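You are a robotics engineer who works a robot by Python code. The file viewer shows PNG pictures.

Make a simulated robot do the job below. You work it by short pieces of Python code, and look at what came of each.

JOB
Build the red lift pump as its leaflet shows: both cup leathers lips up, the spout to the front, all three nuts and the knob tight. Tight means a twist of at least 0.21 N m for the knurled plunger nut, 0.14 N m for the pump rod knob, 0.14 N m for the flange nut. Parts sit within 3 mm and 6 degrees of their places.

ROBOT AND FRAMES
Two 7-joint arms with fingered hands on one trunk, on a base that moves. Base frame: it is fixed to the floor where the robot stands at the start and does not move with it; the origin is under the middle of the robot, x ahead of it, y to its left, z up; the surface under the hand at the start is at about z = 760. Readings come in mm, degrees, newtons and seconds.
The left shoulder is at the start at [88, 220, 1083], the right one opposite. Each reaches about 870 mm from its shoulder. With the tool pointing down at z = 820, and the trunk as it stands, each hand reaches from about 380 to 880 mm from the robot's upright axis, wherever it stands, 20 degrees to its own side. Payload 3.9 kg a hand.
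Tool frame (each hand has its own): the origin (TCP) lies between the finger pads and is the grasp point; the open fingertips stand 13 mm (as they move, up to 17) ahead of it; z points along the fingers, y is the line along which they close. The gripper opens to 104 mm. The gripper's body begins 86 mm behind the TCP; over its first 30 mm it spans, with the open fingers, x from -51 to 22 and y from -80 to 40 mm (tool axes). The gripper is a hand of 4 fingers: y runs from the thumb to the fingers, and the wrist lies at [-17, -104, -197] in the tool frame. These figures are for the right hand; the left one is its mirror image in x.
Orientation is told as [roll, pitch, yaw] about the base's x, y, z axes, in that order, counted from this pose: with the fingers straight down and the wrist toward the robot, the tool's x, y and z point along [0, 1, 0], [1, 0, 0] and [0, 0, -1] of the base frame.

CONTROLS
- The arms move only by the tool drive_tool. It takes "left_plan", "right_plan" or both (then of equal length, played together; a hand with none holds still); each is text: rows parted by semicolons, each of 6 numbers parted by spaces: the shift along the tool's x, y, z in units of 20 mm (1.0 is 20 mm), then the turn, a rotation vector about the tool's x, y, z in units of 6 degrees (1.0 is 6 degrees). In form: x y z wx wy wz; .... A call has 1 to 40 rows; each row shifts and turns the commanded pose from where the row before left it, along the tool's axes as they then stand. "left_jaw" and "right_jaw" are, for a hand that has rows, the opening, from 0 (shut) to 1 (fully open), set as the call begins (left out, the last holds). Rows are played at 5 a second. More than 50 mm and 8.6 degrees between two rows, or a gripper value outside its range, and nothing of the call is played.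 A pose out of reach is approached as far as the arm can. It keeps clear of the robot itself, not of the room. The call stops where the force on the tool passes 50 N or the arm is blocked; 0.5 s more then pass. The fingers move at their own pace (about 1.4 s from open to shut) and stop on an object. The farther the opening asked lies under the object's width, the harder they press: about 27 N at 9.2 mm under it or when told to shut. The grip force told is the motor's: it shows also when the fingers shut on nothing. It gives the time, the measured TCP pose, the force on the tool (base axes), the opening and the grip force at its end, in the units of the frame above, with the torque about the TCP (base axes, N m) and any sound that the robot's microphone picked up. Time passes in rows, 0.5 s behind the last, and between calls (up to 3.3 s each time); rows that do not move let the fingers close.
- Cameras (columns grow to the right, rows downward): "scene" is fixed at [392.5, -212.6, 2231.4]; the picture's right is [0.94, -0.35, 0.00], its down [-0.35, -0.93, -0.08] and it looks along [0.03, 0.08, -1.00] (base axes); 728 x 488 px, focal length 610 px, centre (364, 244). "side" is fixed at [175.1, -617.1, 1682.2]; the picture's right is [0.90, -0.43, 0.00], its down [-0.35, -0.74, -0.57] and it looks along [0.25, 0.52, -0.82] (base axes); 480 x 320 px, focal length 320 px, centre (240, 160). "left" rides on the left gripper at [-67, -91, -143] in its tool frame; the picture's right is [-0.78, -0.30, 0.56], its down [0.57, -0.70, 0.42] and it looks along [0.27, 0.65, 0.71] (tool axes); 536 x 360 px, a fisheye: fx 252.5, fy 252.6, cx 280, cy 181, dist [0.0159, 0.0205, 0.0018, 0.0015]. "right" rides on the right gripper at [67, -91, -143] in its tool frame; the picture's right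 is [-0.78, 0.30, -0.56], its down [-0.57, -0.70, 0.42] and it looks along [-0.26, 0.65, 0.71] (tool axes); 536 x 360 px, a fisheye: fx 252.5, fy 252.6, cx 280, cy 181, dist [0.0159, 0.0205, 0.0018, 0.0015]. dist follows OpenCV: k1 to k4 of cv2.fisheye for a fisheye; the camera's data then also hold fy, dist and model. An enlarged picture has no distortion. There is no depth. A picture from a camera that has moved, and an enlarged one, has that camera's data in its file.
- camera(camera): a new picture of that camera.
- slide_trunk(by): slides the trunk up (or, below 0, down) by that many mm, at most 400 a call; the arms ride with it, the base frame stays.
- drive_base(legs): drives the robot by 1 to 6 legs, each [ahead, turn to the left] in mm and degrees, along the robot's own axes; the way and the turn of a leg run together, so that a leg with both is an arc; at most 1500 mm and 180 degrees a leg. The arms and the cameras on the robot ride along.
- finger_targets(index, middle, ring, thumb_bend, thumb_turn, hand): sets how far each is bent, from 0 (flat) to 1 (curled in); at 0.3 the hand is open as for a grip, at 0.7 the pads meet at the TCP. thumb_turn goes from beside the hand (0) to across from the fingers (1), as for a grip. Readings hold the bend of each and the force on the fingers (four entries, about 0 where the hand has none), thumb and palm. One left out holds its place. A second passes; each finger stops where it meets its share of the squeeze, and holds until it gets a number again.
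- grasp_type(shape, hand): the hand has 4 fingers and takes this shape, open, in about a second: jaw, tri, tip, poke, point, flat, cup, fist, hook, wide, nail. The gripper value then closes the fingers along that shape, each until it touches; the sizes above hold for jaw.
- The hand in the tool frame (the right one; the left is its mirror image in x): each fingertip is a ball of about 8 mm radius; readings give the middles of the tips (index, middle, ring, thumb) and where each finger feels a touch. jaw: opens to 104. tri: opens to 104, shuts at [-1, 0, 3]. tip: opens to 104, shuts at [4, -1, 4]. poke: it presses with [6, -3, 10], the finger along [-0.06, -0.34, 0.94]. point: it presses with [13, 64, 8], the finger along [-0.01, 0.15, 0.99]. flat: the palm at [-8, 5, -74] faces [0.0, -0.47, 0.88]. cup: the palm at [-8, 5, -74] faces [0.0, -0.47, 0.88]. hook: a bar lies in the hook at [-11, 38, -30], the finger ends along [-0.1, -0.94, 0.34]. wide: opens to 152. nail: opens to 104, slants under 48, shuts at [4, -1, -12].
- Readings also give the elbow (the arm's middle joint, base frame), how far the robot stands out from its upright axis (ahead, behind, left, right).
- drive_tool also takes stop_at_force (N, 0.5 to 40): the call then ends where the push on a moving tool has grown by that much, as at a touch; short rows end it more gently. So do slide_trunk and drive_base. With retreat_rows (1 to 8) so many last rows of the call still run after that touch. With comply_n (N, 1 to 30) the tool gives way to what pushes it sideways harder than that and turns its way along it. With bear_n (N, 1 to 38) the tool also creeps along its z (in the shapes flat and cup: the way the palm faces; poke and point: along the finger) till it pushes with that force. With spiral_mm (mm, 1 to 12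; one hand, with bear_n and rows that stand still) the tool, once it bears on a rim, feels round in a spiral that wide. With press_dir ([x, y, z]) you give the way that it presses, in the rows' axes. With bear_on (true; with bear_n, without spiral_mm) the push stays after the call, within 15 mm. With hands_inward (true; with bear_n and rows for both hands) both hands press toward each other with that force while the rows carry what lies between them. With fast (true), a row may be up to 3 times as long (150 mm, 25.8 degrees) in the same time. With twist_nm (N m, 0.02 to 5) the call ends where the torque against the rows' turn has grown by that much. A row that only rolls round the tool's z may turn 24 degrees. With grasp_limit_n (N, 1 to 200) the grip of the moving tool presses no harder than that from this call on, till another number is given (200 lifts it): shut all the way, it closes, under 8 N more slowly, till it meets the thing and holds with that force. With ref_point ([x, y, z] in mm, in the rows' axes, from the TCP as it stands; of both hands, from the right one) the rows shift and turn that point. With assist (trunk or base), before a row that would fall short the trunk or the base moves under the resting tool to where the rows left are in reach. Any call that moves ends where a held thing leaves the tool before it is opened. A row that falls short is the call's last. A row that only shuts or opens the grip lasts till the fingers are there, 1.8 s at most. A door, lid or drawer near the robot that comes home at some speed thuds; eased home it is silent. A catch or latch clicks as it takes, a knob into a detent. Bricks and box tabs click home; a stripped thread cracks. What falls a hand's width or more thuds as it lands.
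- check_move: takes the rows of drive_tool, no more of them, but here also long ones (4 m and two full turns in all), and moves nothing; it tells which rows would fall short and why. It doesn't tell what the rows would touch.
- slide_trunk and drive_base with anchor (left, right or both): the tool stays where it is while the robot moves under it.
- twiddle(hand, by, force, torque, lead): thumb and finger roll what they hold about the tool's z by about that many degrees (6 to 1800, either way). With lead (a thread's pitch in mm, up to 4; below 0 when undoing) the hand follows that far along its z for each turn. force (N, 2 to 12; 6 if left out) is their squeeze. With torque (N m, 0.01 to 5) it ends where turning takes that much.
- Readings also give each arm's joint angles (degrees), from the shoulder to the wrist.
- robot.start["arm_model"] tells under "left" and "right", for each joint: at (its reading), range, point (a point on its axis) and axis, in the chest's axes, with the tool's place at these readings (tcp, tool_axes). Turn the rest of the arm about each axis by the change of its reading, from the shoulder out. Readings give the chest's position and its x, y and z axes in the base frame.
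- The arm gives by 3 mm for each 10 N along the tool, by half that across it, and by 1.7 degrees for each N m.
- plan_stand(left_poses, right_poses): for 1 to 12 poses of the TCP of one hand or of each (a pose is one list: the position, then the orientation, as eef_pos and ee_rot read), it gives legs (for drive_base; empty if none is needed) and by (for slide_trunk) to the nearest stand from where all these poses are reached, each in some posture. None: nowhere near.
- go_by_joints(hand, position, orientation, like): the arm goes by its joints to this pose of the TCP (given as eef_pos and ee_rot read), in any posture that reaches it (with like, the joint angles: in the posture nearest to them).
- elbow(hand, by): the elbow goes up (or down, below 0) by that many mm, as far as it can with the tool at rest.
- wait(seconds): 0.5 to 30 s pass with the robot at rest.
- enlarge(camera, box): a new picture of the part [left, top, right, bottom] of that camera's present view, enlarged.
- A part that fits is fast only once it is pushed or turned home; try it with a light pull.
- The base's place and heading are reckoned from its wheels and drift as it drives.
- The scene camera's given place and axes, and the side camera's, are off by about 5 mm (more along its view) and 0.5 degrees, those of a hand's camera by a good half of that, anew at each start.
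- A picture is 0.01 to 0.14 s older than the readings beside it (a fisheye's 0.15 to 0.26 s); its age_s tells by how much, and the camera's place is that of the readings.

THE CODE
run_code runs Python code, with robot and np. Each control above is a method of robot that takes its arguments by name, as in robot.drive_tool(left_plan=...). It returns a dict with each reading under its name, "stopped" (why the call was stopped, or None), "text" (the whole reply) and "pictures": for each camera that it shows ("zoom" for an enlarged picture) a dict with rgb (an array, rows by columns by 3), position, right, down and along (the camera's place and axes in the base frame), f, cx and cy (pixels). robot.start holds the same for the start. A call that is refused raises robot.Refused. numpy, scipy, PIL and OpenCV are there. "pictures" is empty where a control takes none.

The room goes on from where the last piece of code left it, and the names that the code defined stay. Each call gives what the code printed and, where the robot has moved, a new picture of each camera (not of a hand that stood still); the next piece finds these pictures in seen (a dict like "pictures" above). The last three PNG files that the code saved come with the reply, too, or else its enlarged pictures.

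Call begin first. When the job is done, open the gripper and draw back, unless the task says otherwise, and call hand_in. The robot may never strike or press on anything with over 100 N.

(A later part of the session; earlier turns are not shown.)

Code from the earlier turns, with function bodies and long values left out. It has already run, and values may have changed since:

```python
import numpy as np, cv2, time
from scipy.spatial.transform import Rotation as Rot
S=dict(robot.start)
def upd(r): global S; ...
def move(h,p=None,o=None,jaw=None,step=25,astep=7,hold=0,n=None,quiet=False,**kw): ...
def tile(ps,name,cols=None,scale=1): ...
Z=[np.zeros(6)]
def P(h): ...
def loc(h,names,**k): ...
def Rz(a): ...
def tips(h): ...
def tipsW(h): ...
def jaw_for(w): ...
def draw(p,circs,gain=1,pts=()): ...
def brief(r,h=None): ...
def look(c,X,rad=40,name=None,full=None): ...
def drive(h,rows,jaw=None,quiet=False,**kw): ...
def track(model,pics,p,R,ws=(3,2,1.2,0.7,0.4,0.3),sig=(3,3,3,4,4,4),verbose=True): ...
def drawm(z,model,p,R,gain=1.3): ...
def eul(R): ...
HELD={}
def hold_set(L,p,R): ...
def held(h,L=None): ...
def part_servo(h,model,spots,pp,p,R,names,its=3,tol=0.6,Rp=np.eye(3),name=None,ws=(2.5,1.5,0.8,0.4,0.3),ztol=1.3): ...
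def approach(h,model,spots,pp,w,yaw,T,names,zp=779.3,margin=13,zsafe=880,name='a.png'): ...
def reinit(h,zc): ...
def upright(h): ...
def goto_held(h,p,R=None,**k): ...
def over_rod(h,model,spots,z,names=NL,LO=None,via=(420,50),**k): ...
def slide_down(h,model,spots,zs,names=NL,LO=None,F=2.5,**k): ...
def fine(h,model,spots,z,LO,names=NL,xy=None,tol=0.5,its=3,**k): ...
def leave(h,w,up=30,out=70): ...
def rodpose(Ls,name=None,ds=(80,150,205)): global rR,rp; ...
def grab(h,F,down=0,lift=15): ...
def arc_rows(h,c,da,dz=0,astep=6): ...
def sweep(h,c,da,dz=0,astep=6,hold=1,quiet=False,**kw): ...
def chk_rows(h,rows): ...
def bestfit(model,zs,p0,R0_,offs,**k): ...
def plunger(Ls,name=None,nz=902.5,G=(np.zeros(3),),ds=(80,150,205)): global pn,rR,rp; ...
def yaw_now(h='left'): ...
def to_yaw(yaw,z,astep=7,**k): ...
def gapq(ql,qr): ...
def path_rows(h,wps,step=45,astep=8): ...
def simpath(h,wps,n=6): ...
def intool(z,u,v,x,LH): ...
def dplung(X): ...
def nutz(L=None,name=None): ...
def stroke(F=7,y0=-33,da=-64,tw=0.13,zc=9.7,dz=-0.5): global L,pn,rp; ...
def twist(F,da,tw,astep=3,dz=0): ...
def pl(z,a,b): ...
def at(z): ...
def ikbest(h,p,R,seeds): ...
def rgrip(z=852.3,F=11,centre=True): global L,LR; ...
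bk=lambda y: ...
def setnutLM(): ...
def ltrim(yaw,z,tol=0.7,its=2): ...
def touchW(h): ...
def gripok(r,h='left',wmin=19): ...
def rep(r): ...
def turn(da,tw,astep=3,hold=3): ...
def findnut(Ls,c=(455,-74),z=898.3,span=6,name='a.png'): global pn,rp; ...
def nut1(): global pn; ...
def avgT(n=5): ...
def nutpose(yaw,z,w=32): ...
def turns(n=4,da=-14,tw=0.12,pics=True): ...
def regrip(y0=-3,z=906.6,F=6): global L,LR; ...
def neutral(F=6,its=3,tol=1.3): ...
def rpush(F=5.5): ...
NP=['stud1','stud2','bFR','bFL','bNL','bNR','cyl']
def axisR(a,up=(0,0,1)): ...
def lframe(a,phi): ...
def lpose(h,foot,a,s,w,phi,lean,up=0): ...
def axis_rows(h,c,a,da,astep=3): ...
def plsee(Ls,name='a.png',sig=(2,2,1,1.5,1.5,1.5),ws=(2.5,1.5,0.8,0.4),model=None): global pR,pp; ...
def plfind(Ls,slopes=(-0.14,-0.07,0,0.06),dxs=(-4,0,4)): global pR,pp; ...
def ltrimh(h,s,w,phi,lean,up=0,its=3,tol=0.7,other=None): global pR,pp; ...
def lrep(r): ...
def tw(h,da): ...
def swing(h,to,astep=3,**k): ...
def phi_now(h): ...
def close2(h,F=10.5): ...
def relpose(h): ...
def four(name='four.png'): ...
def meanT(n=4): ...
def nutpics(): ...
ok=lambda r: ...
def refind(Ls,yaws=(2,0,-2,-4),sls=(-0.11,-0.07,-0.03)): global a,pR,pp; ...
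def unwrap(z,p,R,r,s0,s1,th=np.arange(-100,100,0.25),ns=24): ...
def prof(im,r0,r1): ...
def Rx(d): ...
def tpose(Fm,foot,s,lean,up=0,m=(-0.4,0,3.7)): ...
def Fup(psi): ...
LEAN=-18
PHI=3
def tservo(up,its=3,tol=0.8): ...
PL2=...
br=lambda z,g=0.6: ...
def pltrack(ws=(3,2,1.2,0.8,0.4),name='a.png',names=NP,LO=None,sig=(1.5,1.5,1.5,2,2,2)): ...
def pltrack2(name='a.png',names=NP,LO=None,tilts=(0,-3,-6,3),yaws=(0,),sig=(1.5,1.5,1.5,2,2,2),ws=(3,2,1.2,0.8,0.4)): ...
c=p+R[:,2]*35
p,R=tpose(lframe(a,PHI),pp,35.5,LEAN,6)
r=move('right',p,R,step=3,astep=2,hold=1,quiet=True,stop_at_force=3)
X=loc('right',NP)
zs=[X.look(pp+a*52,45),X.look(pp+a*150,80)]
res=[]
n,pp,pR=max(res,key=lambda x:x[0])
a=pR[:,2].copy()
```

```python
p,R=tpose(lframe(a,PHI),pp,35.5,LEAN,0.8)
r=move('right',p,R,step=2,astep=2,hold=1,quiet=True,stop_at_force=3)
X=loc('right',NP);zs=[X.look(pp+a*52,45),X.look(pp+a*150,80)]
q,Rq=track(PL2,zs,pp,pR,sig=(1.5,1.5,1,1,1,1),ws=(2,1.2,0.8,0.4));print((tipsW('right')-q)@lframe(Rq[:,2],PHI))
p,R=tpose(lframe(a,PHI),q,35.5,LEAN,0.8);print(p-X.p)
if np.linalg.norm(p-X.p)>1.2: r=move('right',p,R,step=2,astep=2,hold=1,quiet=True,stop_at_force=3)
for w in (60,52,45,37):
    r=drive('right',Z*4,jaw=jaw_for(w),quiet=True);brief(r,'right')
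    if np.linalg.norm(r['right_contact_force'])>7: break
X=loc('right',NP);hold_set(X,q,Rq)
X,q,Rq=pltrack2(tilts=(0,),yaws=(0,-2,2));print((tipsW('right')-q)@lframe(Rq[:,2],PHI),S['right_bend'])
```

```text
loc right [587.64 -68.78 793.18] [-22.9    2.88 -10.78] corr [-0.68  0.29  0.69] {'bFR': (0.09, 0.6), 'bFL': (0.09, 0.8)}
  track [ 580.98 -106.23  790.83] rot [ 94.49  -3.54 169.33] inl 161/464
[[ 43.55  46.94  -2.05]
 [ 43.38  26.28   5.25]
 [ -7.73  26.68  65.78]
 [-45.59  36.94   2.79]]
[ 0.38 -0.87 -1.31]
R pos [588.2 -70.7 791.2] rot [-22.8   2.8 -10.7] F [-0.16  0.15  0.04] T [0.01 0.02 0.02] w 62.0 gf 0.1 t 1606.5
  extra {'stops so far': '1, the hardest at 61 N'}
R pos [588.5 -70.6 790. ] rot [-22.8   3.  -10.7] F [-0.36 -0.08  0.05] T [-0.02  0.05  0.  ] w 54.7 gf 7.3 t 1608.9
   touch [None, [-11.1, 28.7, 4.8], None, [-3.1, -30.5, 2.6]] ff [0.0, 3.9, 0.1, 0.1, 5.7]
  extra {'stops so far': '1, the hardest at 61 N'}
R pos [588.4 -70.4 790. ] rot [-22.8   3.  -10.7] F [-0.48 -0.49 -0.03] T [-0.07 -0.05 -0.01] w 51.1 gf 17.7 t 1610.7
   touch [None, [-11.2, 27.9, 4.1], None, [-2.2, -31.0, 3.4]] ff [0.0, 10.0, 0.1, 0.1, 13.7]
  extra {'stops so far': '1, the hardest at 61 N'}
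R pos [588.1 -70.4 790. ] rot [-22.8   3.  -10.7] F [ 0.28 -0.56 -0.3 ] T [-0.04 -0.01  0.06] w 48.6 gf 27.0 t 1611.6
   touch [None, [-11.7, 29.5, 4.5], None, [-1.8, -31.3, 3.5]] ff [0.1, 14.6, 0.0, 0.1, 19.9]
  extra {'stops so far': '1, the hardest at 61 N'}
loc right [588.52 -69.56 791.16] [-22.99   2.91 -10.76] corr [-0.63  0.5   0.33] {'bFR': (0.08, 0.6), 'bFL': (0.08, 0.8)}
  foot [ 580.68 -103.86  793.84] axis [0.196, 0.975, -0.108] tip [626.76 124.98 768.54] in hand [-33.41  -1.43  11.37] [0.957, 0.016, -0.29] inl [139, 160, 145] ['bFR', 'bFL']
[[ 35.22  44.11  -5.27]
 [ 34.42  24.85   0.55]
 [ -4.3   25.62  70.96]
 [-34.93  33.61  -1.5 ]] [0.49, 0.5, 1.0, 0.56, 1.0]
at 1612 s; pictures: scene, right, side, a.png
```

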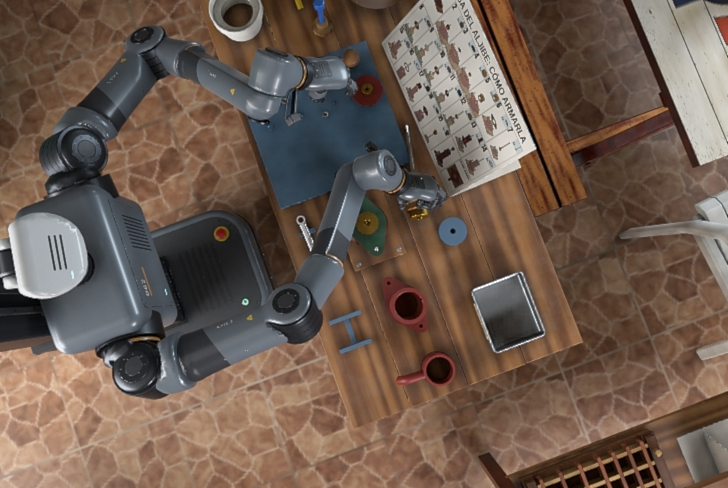

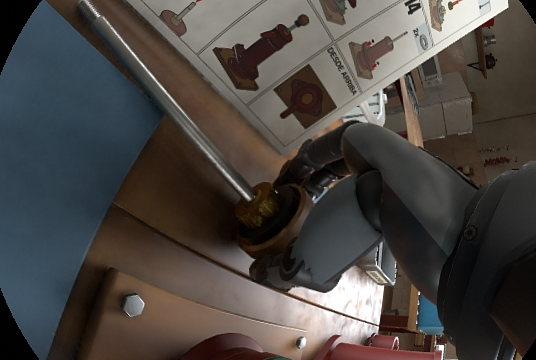

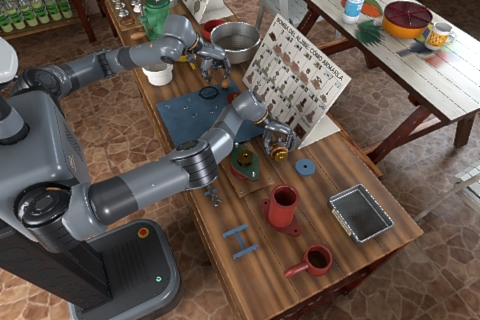

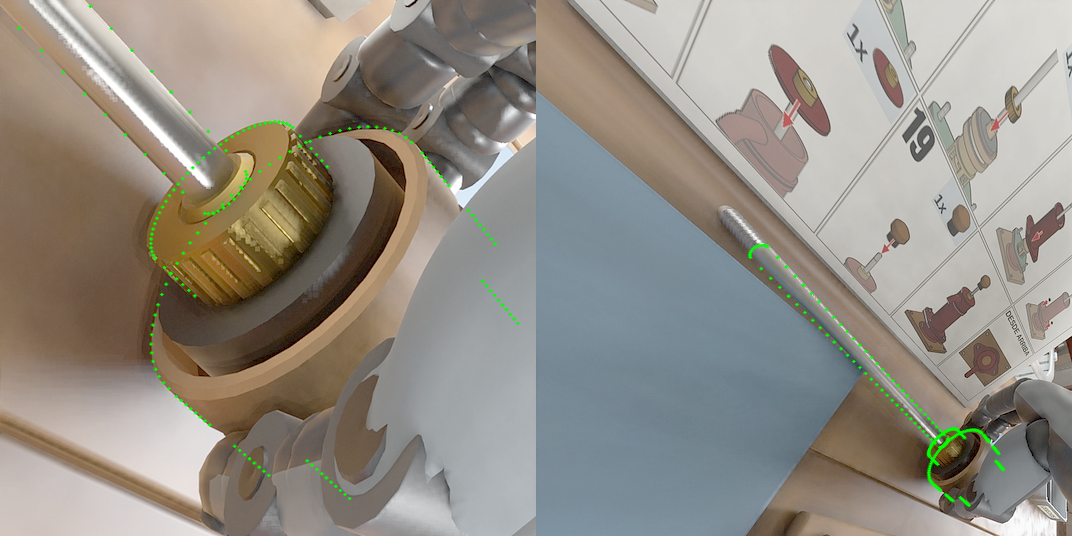

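```python
r=move('right',P('right')+[0,0,8],step=2,hold=1,quiet=True)
p,R=held('right');c=p+R[:,2]*35;u=lframe(R[:,2],0)[:,0]
r=drive('right',axis_rows('right',c,u,8,2)+Z*2,quiet=True);brief(r,'right')
X,q,Rq=pltrack2(tilts=(0,-3,-6,-9),yaws=(0,))
r=upd(robot.wait(seconds=3));brief(r,'right')
X,q,Rq=pltrack2(tilts=(0,-2,-4),yaws=(0,))
```

```text
R pos [588.5 -69.8 798.9] rot [-14.6   3.3 -10.1] F [ 0.04  0.55 -5.93] T [-0.06  0.02 -0.02] w 48.3 gf 27.8 t 1614.9
   touch [None, [-10.6, 28.7, 4.1], None, [-3.1, -30.6, 3.2]] ff [0.1, 15.3, 0.0, 0.0, 20.9]
  extra {'stops so far': '1, the hardest at 61 N'}
  foot [ 580.18 -104.66  797.75] axis [0.191, 0.981, -0.023] tip [625.14 125.73 792.36] in hand [-33.82  -1.11  10.96] [0.972, 0.015, -0.234] inl [146, 169, 167, 135] ['bFR', 'bFL']
R pos [588.4 -69.9 799.2] rot [-14.6   3.1 -10.3] F [-0.01  0.01 -5.82] T [ 0.05 -0.02  0.01] w 47.6 gf 26.9 t 1618.4
   touch [None, [-11.1, 28.5, 3.3], None, [-2.2, -30.9, 3.1]] ff [0.0, 12.6, 0.1, 0.0, 19.2]
  extra {'stops so far': '1, the hardest at 61 N'}
  foot [ 580.45 -103.59  799.42] axis [0.175, 0.978, -0.112] tip [621.62 126.07 773.06] in hand [-33.35  -1.14   9.31] [0.99, 0.006, -0.14] inl [138, 131, 183] ['bFR', 'bFL']
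at 1619 s; pictures: scene, right, side, a.png
```

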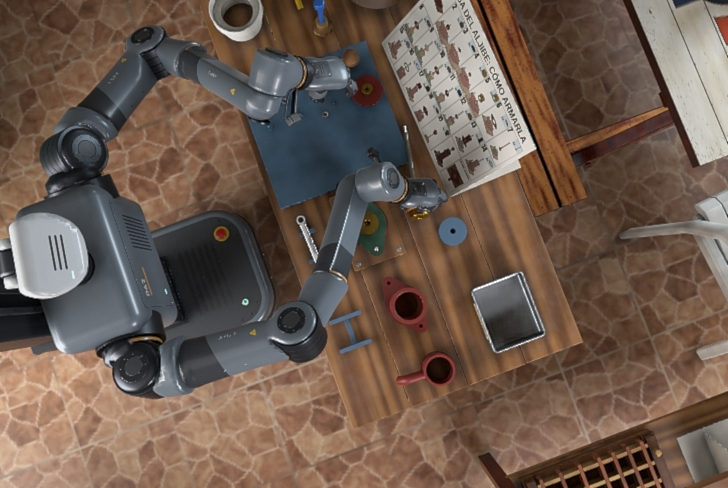

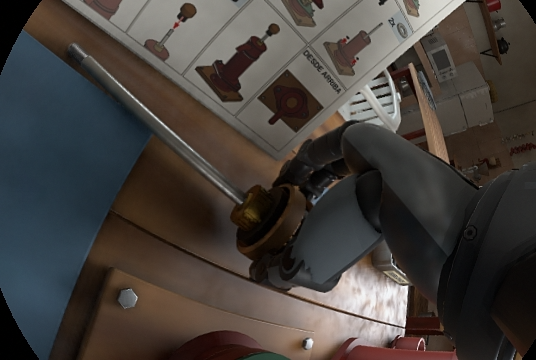

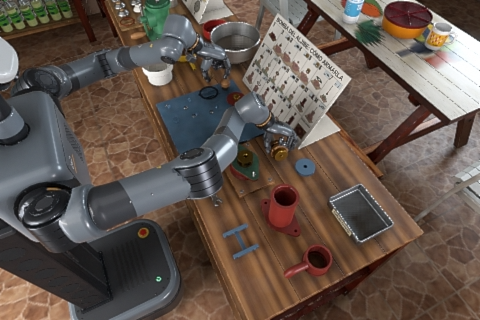

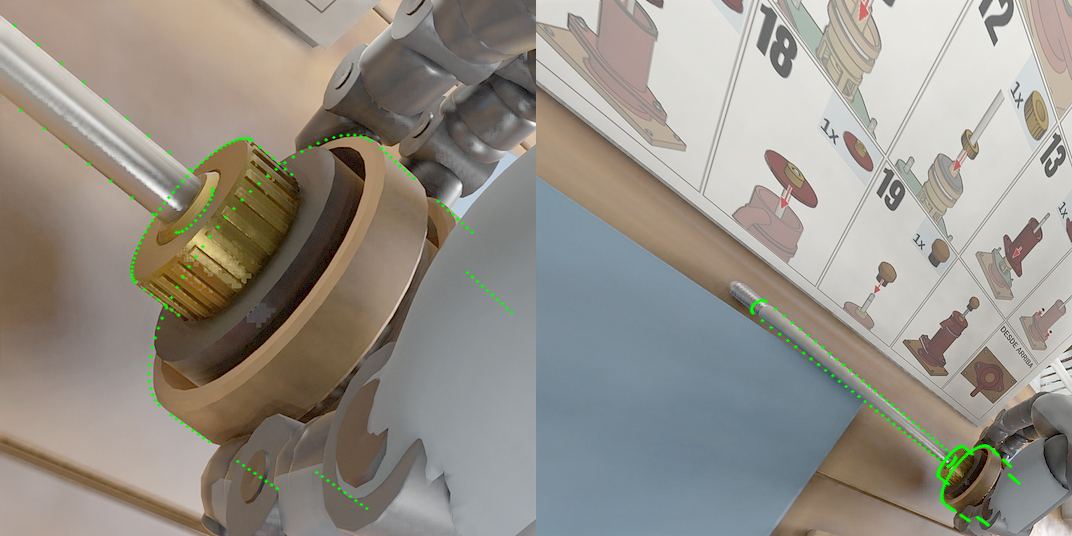

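```python
p,R=held('right');c=p+R[:,2]*35
zs=[look('side',c,75),look('scene',c,75),look('right',tipsW('right')[0],25)]
T=tipsW('right')
tile([draw(br(z,0.6),[],1,pts=T[[0,1,3]]) for z in zs],'a.png',3,0.9)
```

```text
at 1619 s; pictures: a.png
```

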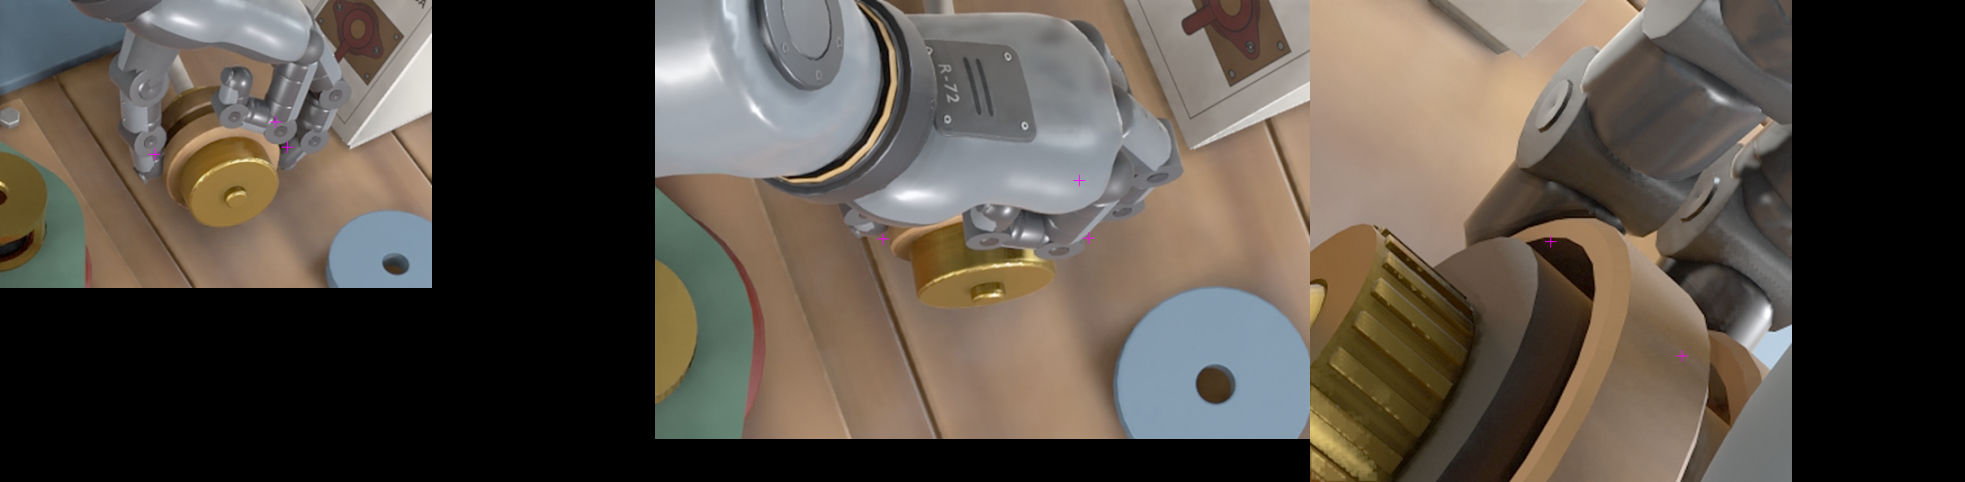

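```python
p,R=held('right');c=p+R[:,2]*35;u=lframe(R[:,2],0)[:,0]
r=move('right',P('right')+[0,0,-5],step=2,hold=1,quiet=True)
r=drive('right',axis_rows('right',c-[0,0,5],u,-11,2)+Z*2,quiet=True);brief(r,'right')
X,q,Rq=pltrack2(tilts=(0,4,8,11),yaws=(0,),name=None)
for b in (0.92,0.86):
    r=upd(robot.finger_targets(ring=b,hand='right'));brief(r,'right');print(S['right_bend'],tips('right').tolist())
zs=[look('side',c,75),look('scene',c,75)]
tile([draw(br(z,0.6),[],1) for z in zs],'a.png',2,1.2)
```

```text
R pos [588.4 -69.7 795.5] rot [-25.5   3.1 -11. ] F [ 0.85 -0.03 -4.88] T [ 0.08 -0.01 -0.06] w 47.6 gf 27.1 t 1621.7
   touch [None, [-10.8, 28.8, 4.3], None, [-2.4, -31.1, 4.3]] ff [0.1, 13.3, 0.0, 0.1, 20.2]
  extra {'stops so far': '1, the hardest at 61 N'}
  foot [ 579.87 -104.86  793.61] axis [0.198, 0.975, -0.102] tip [626.33 124.04 769.63] in hand [-31.8   -0.83  17.35] [0.941, 0.01, -0.337] inl [116, 149, 159, 194] ['bFR', 'bFL']
R pos [588.3 -70.  795.4] rot [-25.6   3.1 -10.9] F [-0.13  0.01 -5.19] T [ 0.06 -0.03  0.  ] w 56.5 gf 16.6 t 1623.1
   touch [None, [-10.7, 29.6, 4.7], None, [-1.3, -30.6, 4.2]] ff [0.1, 13.4, 0.1, 0.0, 20.3]
  extra {'stops so far': '1, the hardest at 61 N'}
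[0.49, 0.5, 0.97, 0.55, 1.0] [[9.8, 34.5, 3.9], [-11.1, 34.2, 3.9], [-29.7, -9.6, -56.0], [-0.2, -36.4, 3.2]]
R pos [588.3 -70.  795.5] rot [-25.6   3.1 -10.9] F [-0.21 -0.22 -4.78] T [ 0.09 -0.02  0.04] w 56.5 gf 16.9 t 1624.0
   touch [None, [-10.7, 29.2, 4.0], None, [-2.2, -30.5, 3.7]] ff [0.0, 13.4, 0.0, 0.0, 20.1]
  extra {'stops so far': '1, the hardest at 61 N'}
[0.49, 0.5, 0.91, 0.55, 1.0] [[9.8, 34.5, 3.9], [-11.1, 34.2, 3.9], [-28.9, -12.4, -45.6], [-0.2, -36.4, 3.2]]
at 1625 s; pictures: scene, right, side, a.png
```

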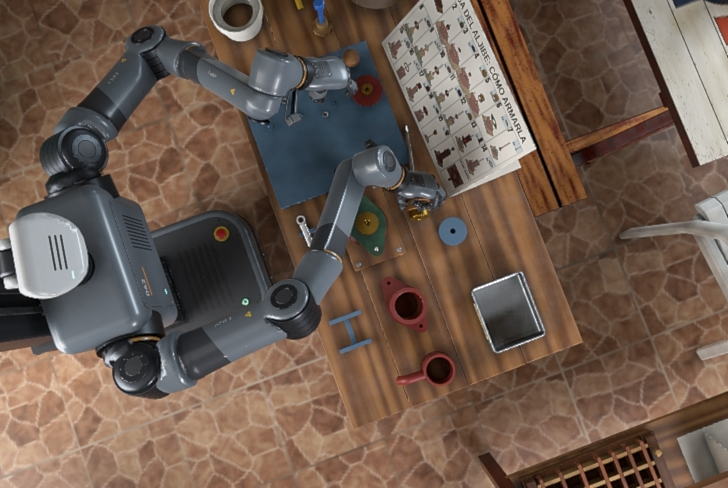

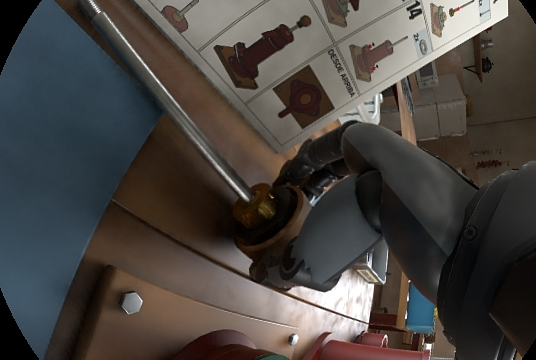

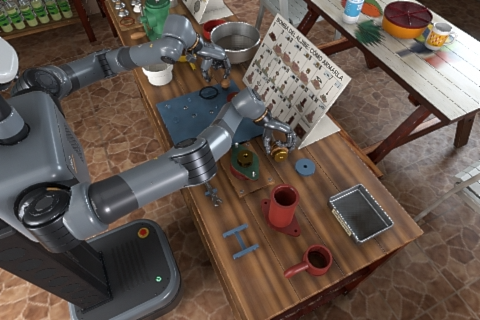

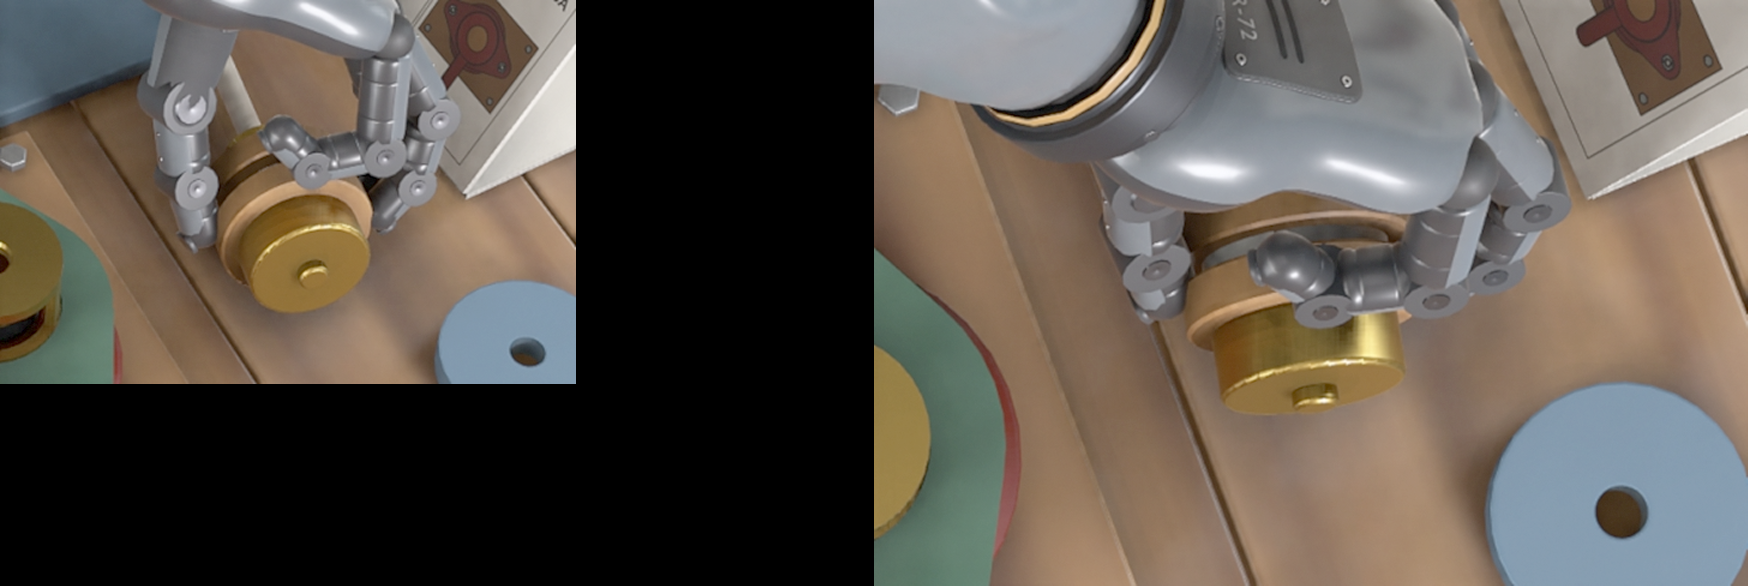

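```python
r=move('right',P('right')+[0,0,-3.5],step=1.5,hold=1,quiet=True);brief(r,'right')
pp,pR=held('right');a=pR[:,2].copy();c=pp+a*35;pp=pp+[0,0,789-c[2]]
r=drive('right',Z*5,jaw=jaw_for(70),quiet=True);brief(r,'right')
Ll=None
def lie_fit():
    global pp,pR,a
    X=loc('right',NP,verbose=False);zs=[X.look(pp+a*52,45),X.look(pp+a*150,80)];res=[]
    for ds in(-2,0,2):
      for yw in(-1.5,0,1.5):
        q,Rq=track(PL2,zs,pp+a*ds,Rz(yw)@pR,sig=(2,3,0.7,1.5,1.5,1.5),ws=(3,2,1.2,0.8,0.4),verbose=False);res.append((LASTINL,q,Rq))
    n,pp,pR=max(res,key=lambda x:x[0]);a=pR[:,2].copy();print([x[0] for x in res],pp,a)
    print(((tipsW('right')-pp)@lframe(a,PHI))[[0,1,3]].tolist());return X,zs
X,zs=lie_fit()
LEAN=-20
p,R=tpose(lframe(a,PHI),pp,34,LEAN,-4.5)
r=move('right',p,R,step=2,astep=2,hold=1,quiet=True,stop_at_force=3)
X,zs=lie_fit()
p,R=tpose(lframe(a,PHI),pp,34,LEAN,-4.5);print(p-X.p)
if np.linalg.norm(p-X.p)>1.5: r=move('right',p,R,step=2,astep=2,hold=1,quiet=True,stop_at_force=3)
for w in (54,46,38):
    r=drive('right',Z*4,jaw=jaw_for(w),quiet=True);brief(r,'right')
    if np.linalg.norm(r['right_contact_force'])>8: break
X=loc('right',NP);hold_set(X,pp,pR)
X,q,Rq=pltrack2(tilts=(0,),yaws=(0,-2,2));print((tipsW('right')-q)@lframe(Rq[:,2],PHI),S['right_bend'])
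```

```text
R pos [587.1 -69.5 793.3] rot [-25.4   2.7 -11. ] F [ 0.1 -0.8  3.1] T [ 0.08 -0.09 -0.08] w 56.4 gf 17.0 t 1625.4
   touch [None, [-10.8, 29.2, 4.5], None, [-1.9, -31.2, 4.6]] ff [0.1, 13.5, 0.0, 0.0, 19.7]
  extra {'stops so far': '1, the hardest at 61 N'}
R pos [587.2 -69.1 791.1] rot [-25.7   2.9 -11. ] F [ 0.13 -0.27  0.87] T [-0.02  0.02  0.02] w 71.1 gf 0.0 t 1627.4
  extra {'stops so far': '1, the hardest at 61 N'}
[164, 165, 155, 174, 173, 160, 167, 171, 157] [ 576.9  -104.27  792.62] [ 0.21  0.97 -0.1 ]
[[44.93638564597387, 46.67662092188255, -4.700040318929316], [45.632353784978264, 26.177832370231403, 1.827232945166934], [-40.88249420301764, 33.89429982773126, -0.22878446510196085]]
[170, 176, 175, 166, 161, 156, 180, 166, 175] [ 577.08 -104.2   792.97] [ 0.21  0.97 -0.1 ]
[[42.973756703256186, 45.09533353064165, -7.688829664732286], [43.18728452266303, 24.539454521636376, -1.3091553754385687], [-43.119461708108446, 34.36455814697659, -3.0988184187341608]]
[-0.22 -0.1  -0.32]
R pos [585.1 -70.  789.7] rot [-25.4   3.1 -12.2] F [-0.01 -0.02  0.  ] T [ 0.   -0.01 -0.02] w 55.3 gf 3.7 t 1631.3
   touch [None, [-11.3, 29.7, 3.2], None, [-2.1, -31.8, 3.6]] ff [0.0, 1.7, 0.1, 0.0, 2.5]
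  extra {'stops so far': '1, the hardest at 61 N'}
R pos [584.9 -70.9 786.6] rot [-25.4   3.1 -12.2] F [-0.2  -0.12 -0.06] T [-0.01  0.   -0.01] w 51.6 gf 14.7 t 1632.8
   touch [None, [-11.1, 28.9, 2.2], None, [-2.1, -31.9, 2.7]] ff [0.0, 7.0, 0.1, 0.0, 11.0]
  extra {'stops so far': '1, the hardest at 61 N'}
R pos [585.  -70.9 786.3] rot [-25.4   3.2 -12.3] F [-0.82  0.07 -0.06] T [-0.01  0.05  0.05] w 47.3 gf 26.8 t 1634.3
   touch [None, [-11.3, 28.7, 3.2], None, [-1.7, -30.0, 3.3]] ff [0.0, 13.6, 0.0, 0.0, 20.6]
  extra {'stops so far': '1, the hardest at 61 N'}
loc right [585.03 -69.99 787.37] [-25.42   3.16 -12.27] corr [-0.28  0.76  1.02] {'bFR': (0.1, 0.6), 'bFL': (0.09, 0.9)}
  foot [ 576.8  -104.09  792.74] axis [0.22, 0.97, -0.101] tip [628.35 123.76 769.14] in hand [-33.96  -1.09  10.26] [0.941, 0.014, -0.337] inl [152, 150, 172] ['bFR', 'bFL']
[[ 33.57  44.22  -8.54]
 [ 33.66  24.09  -2.18]
 [ -4.09  28.88  68.52]
 [-35.08  33.53  -4.19]] [0.5, 0.5, 1.0, 0.55, 1.0]
at 1635 s; pictures: scene, right, side, a.png
```

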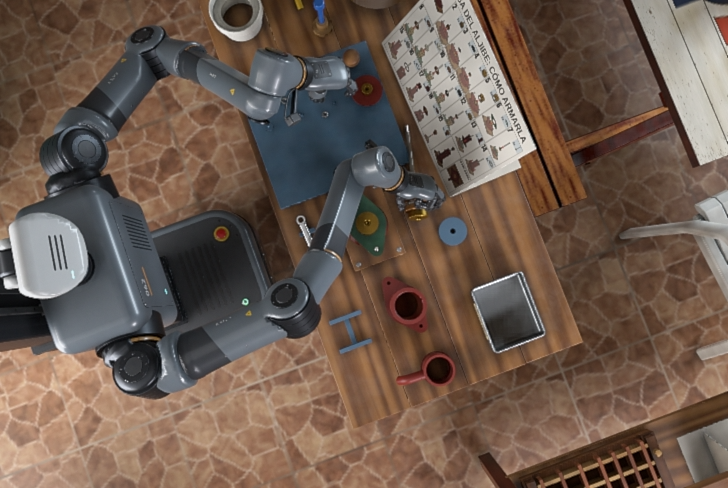

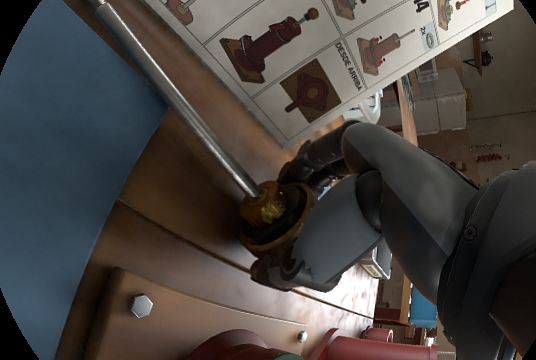

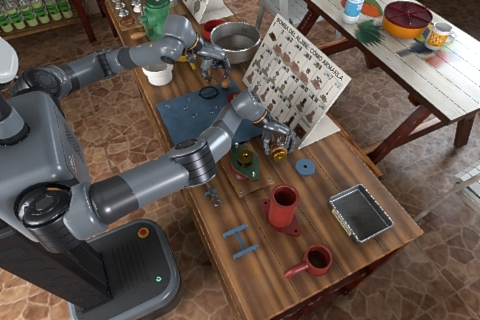

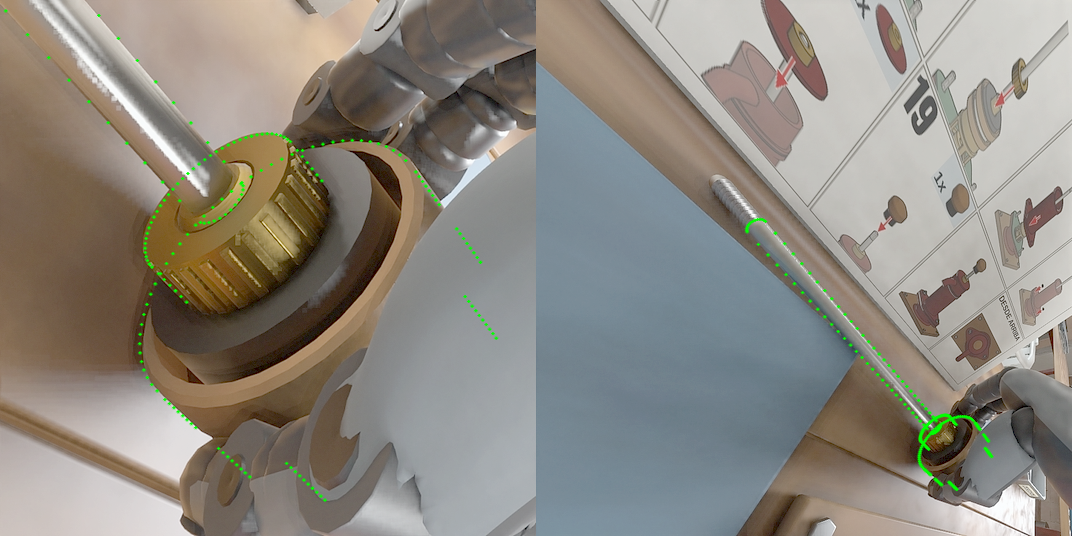

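```python
for b in (0.82,0.77,0.73,0.69):
    r=upd(robot.finger_targets(ring=b,hand='right'));print(b,S['right_bend'],tips('right')[2],r['right_finger forces'],r['right_contact_force'],r['right_torque'],r.get('right_touch'))
    if r['right_contact_force'][2]>1.5: break
p,R=held('right');c=p+R[:,2]*20
zs=[look('side',c,75),look('scene',c,75)]
tile([draw(br(z,0.6),[],1) for z in zs],'a.png',2,1.2)
```

```text
0.82 [0.5, 0.51, 0.93, 0.57, 0.99] [-30.   -8.5 -50.4] [0.1, 13.4, 0.0, 0.0, 20.4, 0.1] [-1.3, 0.2, -0.4] [-0.01, 0.01, 0.05] [None, [-10.0, 28.8, 2.9], None, [-1.3, -29.1, 3.0]]
0.77 [0.49, 0.49, 0.91, 0.59, 0.99] [-30.1  -9.1 -46.6] [0.1, 16.6, 15.8, 0.0, 19.3, 0.0] [-1.1, -0.5, -1.0] [-0.06, 0.08, -0.01] [None, [-10.6, 30.3, 2.9], [-25.0, 1.8, -26.6], [-1.6, -28.9, 2.5]]
0.73 [0.49, 0.49, 0.9, 0.59, 0.99] [-29.1  -9.6 -43.7] [0.0, 15.7, 18.2, 0.0, 19.1, 0.0] [0.2, -2.1, 0.3] [-0.08, 0.0, -0.02] [None, [-11.4, 30.3, 4.8], [-25.5, 2.2, -26.0], [-1.1, -29.2, 3.3]]
0.69 [0.48, 0.49, 0.89, 0.59, 0.99] [-28.3  -8.3 -44.2] [0.0, 15.5, 17.7, 0.0, 18.9, 0.0] [0.1, -2.2, 0.2] [-0.09, -0.03, -0.05] [None, [-11.6, 29.8, 4.5], [-25.0, 3.5, -24.5], [-0.9, -28.9, 3.3]]
at 1639 s; pictures: scene, right, side, a.png
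```

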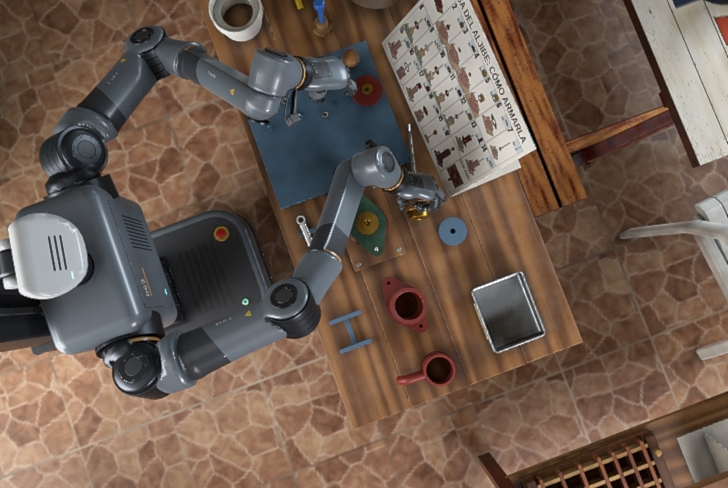

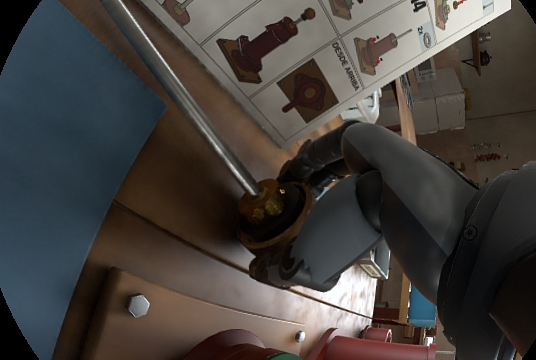

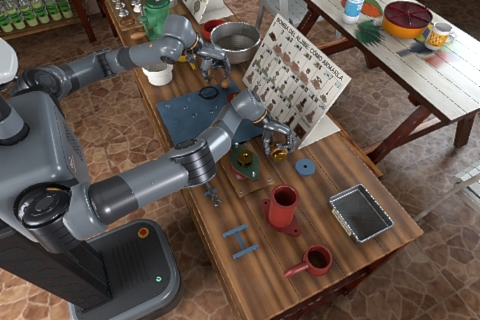

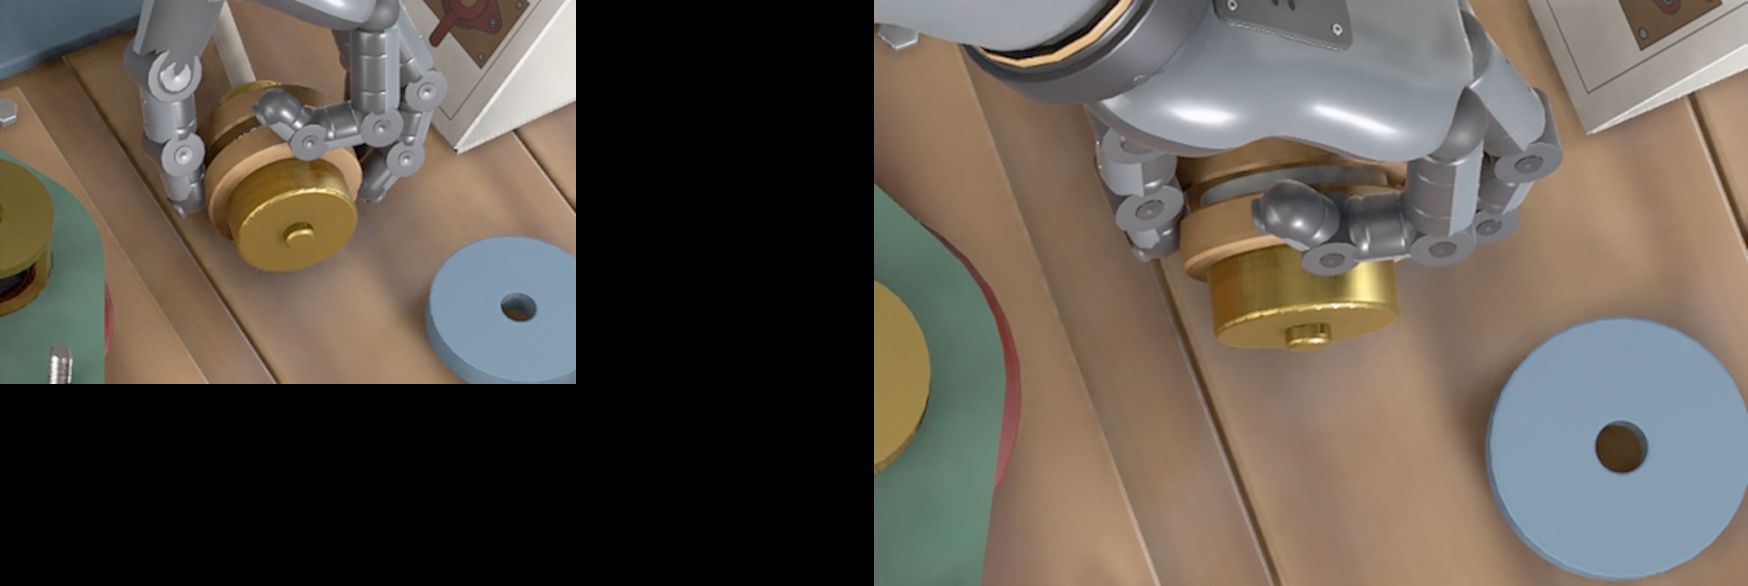

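```python
r=upd(robot.finger_targets(ring=0.83,hand='right'));print(S['right_bend'],tips('right')[2],r['right_finger forces'],r['right_contact_force'],r['right_torque'],r.get('right_touch'))
X,q,Rq=pltrack2(tilts=(0,3,6,9,12),yaws=(0,-2));print((tipsW('right')-q)@lframe(Rq[:,2],PHI),S['right_bend'])
r=move('right',P('right')+[0,0,6],step=2,hold=2,quiet=True);brief(r,'right')
X,q,Rq=pltrack2(tilts=(0,-2,-4,-6),yaws=(0,))
r=upd(robot.wait(seconds=3));brief(r,'right')
X,q,Rq=pltrack2(tilts=(0,-2,-4,-6),yaws=(0,));print((tipsW('right')-q)@lframe(Rq[:,2],PHI),S['right_bend'])
```

```text
[0.48, 0.49, 0.89, 0.59, 0.99] [-29.8  -8.6 -43.6] [0.0, 15.6, 17.9, 0.0, 18.6, 0.0] [-0.1, -2.8, 0.7] [-0.09, -0.02, -0.06] [None, [-10.3, 29.3, 5.5], [-24.8, 2.5, -25.1], [-1.0, -28.9, 3.4]]
  foot [ 577.21 -103.9   792.04] axis [0.241, 0.968, -0.062] tip [633.89 123.49 777.42] in hand [-31.46  -1.14  12.41] [0.926, 0.031, -0.375] inl [134, 132, 135, 132, 155, 163, 126, 124, 116, 127] ['bFR', 'bFL']
[[ 35.39  42.49  -8.9 ]
 [ 34.68  21.91  -1.02]
 [ -8.43  22.35  49.72]
 [-33.86  32.33  -4.52]] [0.48, 0.49, 0.89, 0.59, 0.99]
R pos [585.1 -70.8 792.6] rot [-25.4   3.  -12.3] F [ 0.48 -0.63 -5.96] T [-0.09  0.01  0.02] w 55.9 gf 23.9 t 1641.5
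   touch [None, [-10.9, 30.4, 5.2], [-23.7, 3.5, -23.5], [0.2, -29.0, 3.0]] ff [0.0, 13.5, 14.1, 0.1, 20.3]
  extra {'stops so far': '1, the hardest at 61 N'}
  foot [ 575.9  -101.12  796.35] axis [0.271, 0.955, -0.117] tip [639.63 123.2  768.95] in hand [-30.28  -3.15  11.91] [0.944, 0.068, -0.323] inl [158, 172, 171, 142] ['bFR', 'bFL']
R pos [585.2 -71.3 792.7] rot [-25.4   3.  -12.1] F [-0.03 -0.06 -5.78] T [-0.04  0.03  0.02] w 53.6 gf 17.8 t 1645.2
   touch [None, [-11.2, 28.1, 4.1], [-26.6, 4.1, -17.4], [2.4, -31.3, 2.1]] ff [0.0, 13.0, 1.0, 0.0, 21.7]
  extra {'stops so far': '1, the hardest at 61 N'}
  foot [ 575.94 -101.15  796.23] axis [0.273, 0.955, -0.117] tip [639.97 123.08 768.87] in hand [-30.26  -3.18  11.87] [0.943, 0.069, -0.324] inl [174, 170, 139, 142] ['bFR', 'bFL']
[[ 34.93  43.02  -5.08]
 [ 34.65  23.13   1.83]
 [ -6.95  14.    40.22]
 [-32.82  30.98  -2.39]] [0.49, 0.51, 0.84, 0.59, 0.99]
at 1646 s; pictures: scene, right, side, a.png
```

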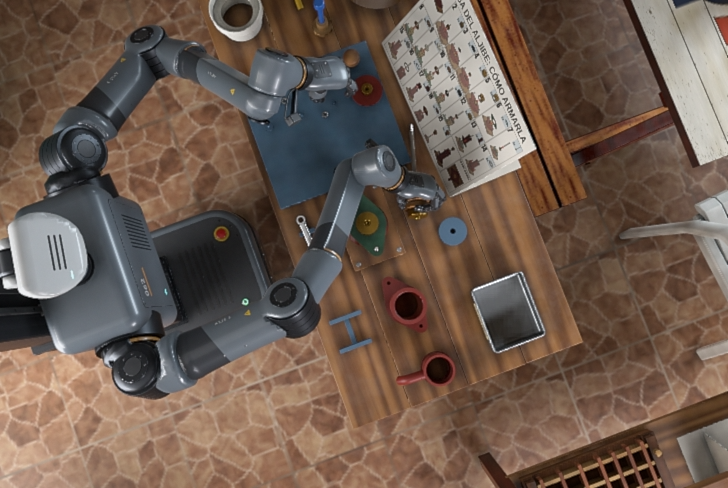

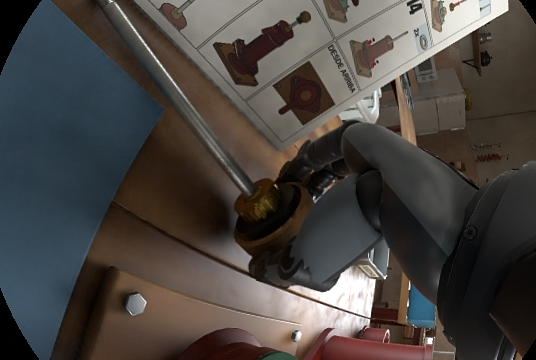

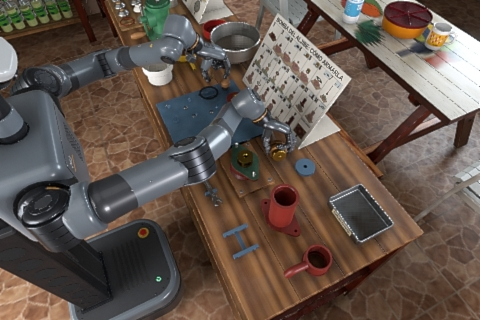

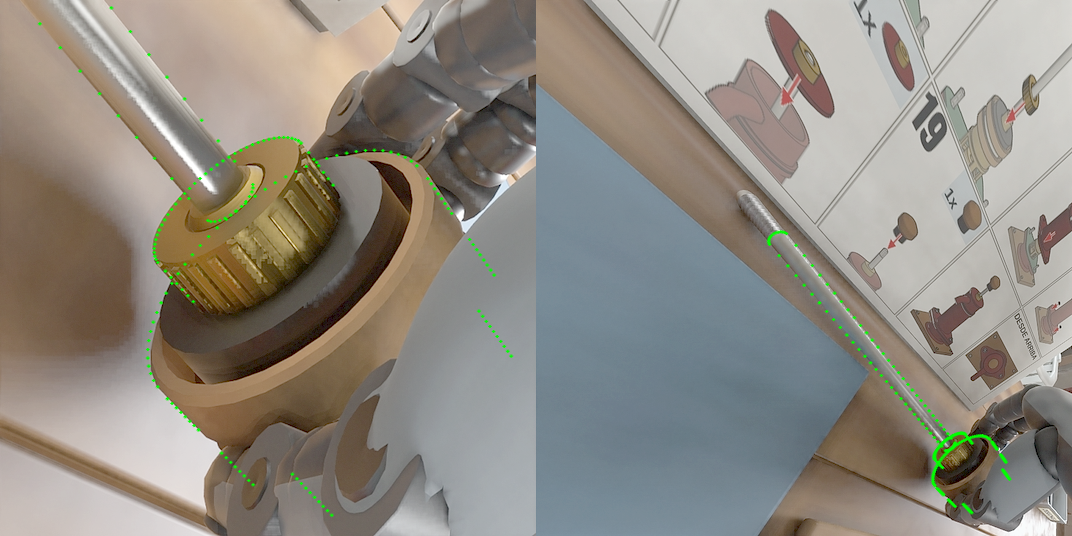

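```python
r=move('right',P('right')+[-4,0,12],step=3,hold=2,quiet=True);brief(r,'right')
X,q,Rq=pltrack2(tilts=(0,-2,-4,-6),yaws=(0,))
r=upd(robot.wait(seconds=3));brief(r,'right')
X,q,Rq=pltrack2(tilts=(0,-2,-4,-6),yaws=(0,));print((tipsW('right')-q)@lframe(Rq[:,2],PHI),S['right_bend'])
p,R=held('right');c=p+R[:,2]*20
zs=[look('side',c,75),look('scene',c,75)]
tile([draw(br(z,0.6),[],1) for z in zs],'b.png',2,1.2)
```

```text
R pos [581.  -69.5 805.4] rot [-25.4   3.  -12.1] F [ 0.16  0.12 -5.75] T [-0.1   0.04  0.06] w 53.6 gf 18.5 t 1647.7
   touch [None, [-11.1, 27.8, 3.5], [-28.4, 3.0, -15.7], [2.1, -31.7, 2.5]] ff [0.1, 12.8, 2.0, 0.0, 22.5]
  extra {'stops so far': '1, the hardest at 61 N'}
  foot [ 571.3  -101.28  809.14] axis [0.273, 0.953, -0.132] tip [635.29 122.48 778.05] in hand [-30.4   -3.24  11.86] [0.948, 0.07, -0.311] inl [163, 153, 149, 116] ['bFR', 'bFL']
R pos [581.  -69.7 805.5] rot [-25.4   3.  -12.1] F [ 0.06 -0.06 -5.79] T [-0.13  0.02 -0.01] w 53.7 gf 18.8 t 1651.2
   touch [None, [-10.9, 27.5, 3.8], [-27.8, 3.1, -16.0], [2.3, -30.4, 3.3]] ff [0.0, 12.7, 2.0, 0.0, 22.8]
  extra {'stops so far': '1, the hardest at 61 N'}
  foot [ 571.34 -101.26  809.31] axis [0.273, 0.952, -0.136] tip [635.37 122.38 777.41] in hand [-30.43  -3.25  11.74] [0.949, 0.07, -0.308] inl [179, 181, 141, 138] ['bFR', 'bFL']
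[[ 34.93  43.28  -4.56]
 [ 34.68  23.27   2.02]
 [ -6.87  13.43  40.28]
 [-32.8   31.08  -2.02]] [0.49, 0.51, 0.84, 0.59, 0.99]
at 1652 s; pictures: scene, right, side, a.png, b.png
```

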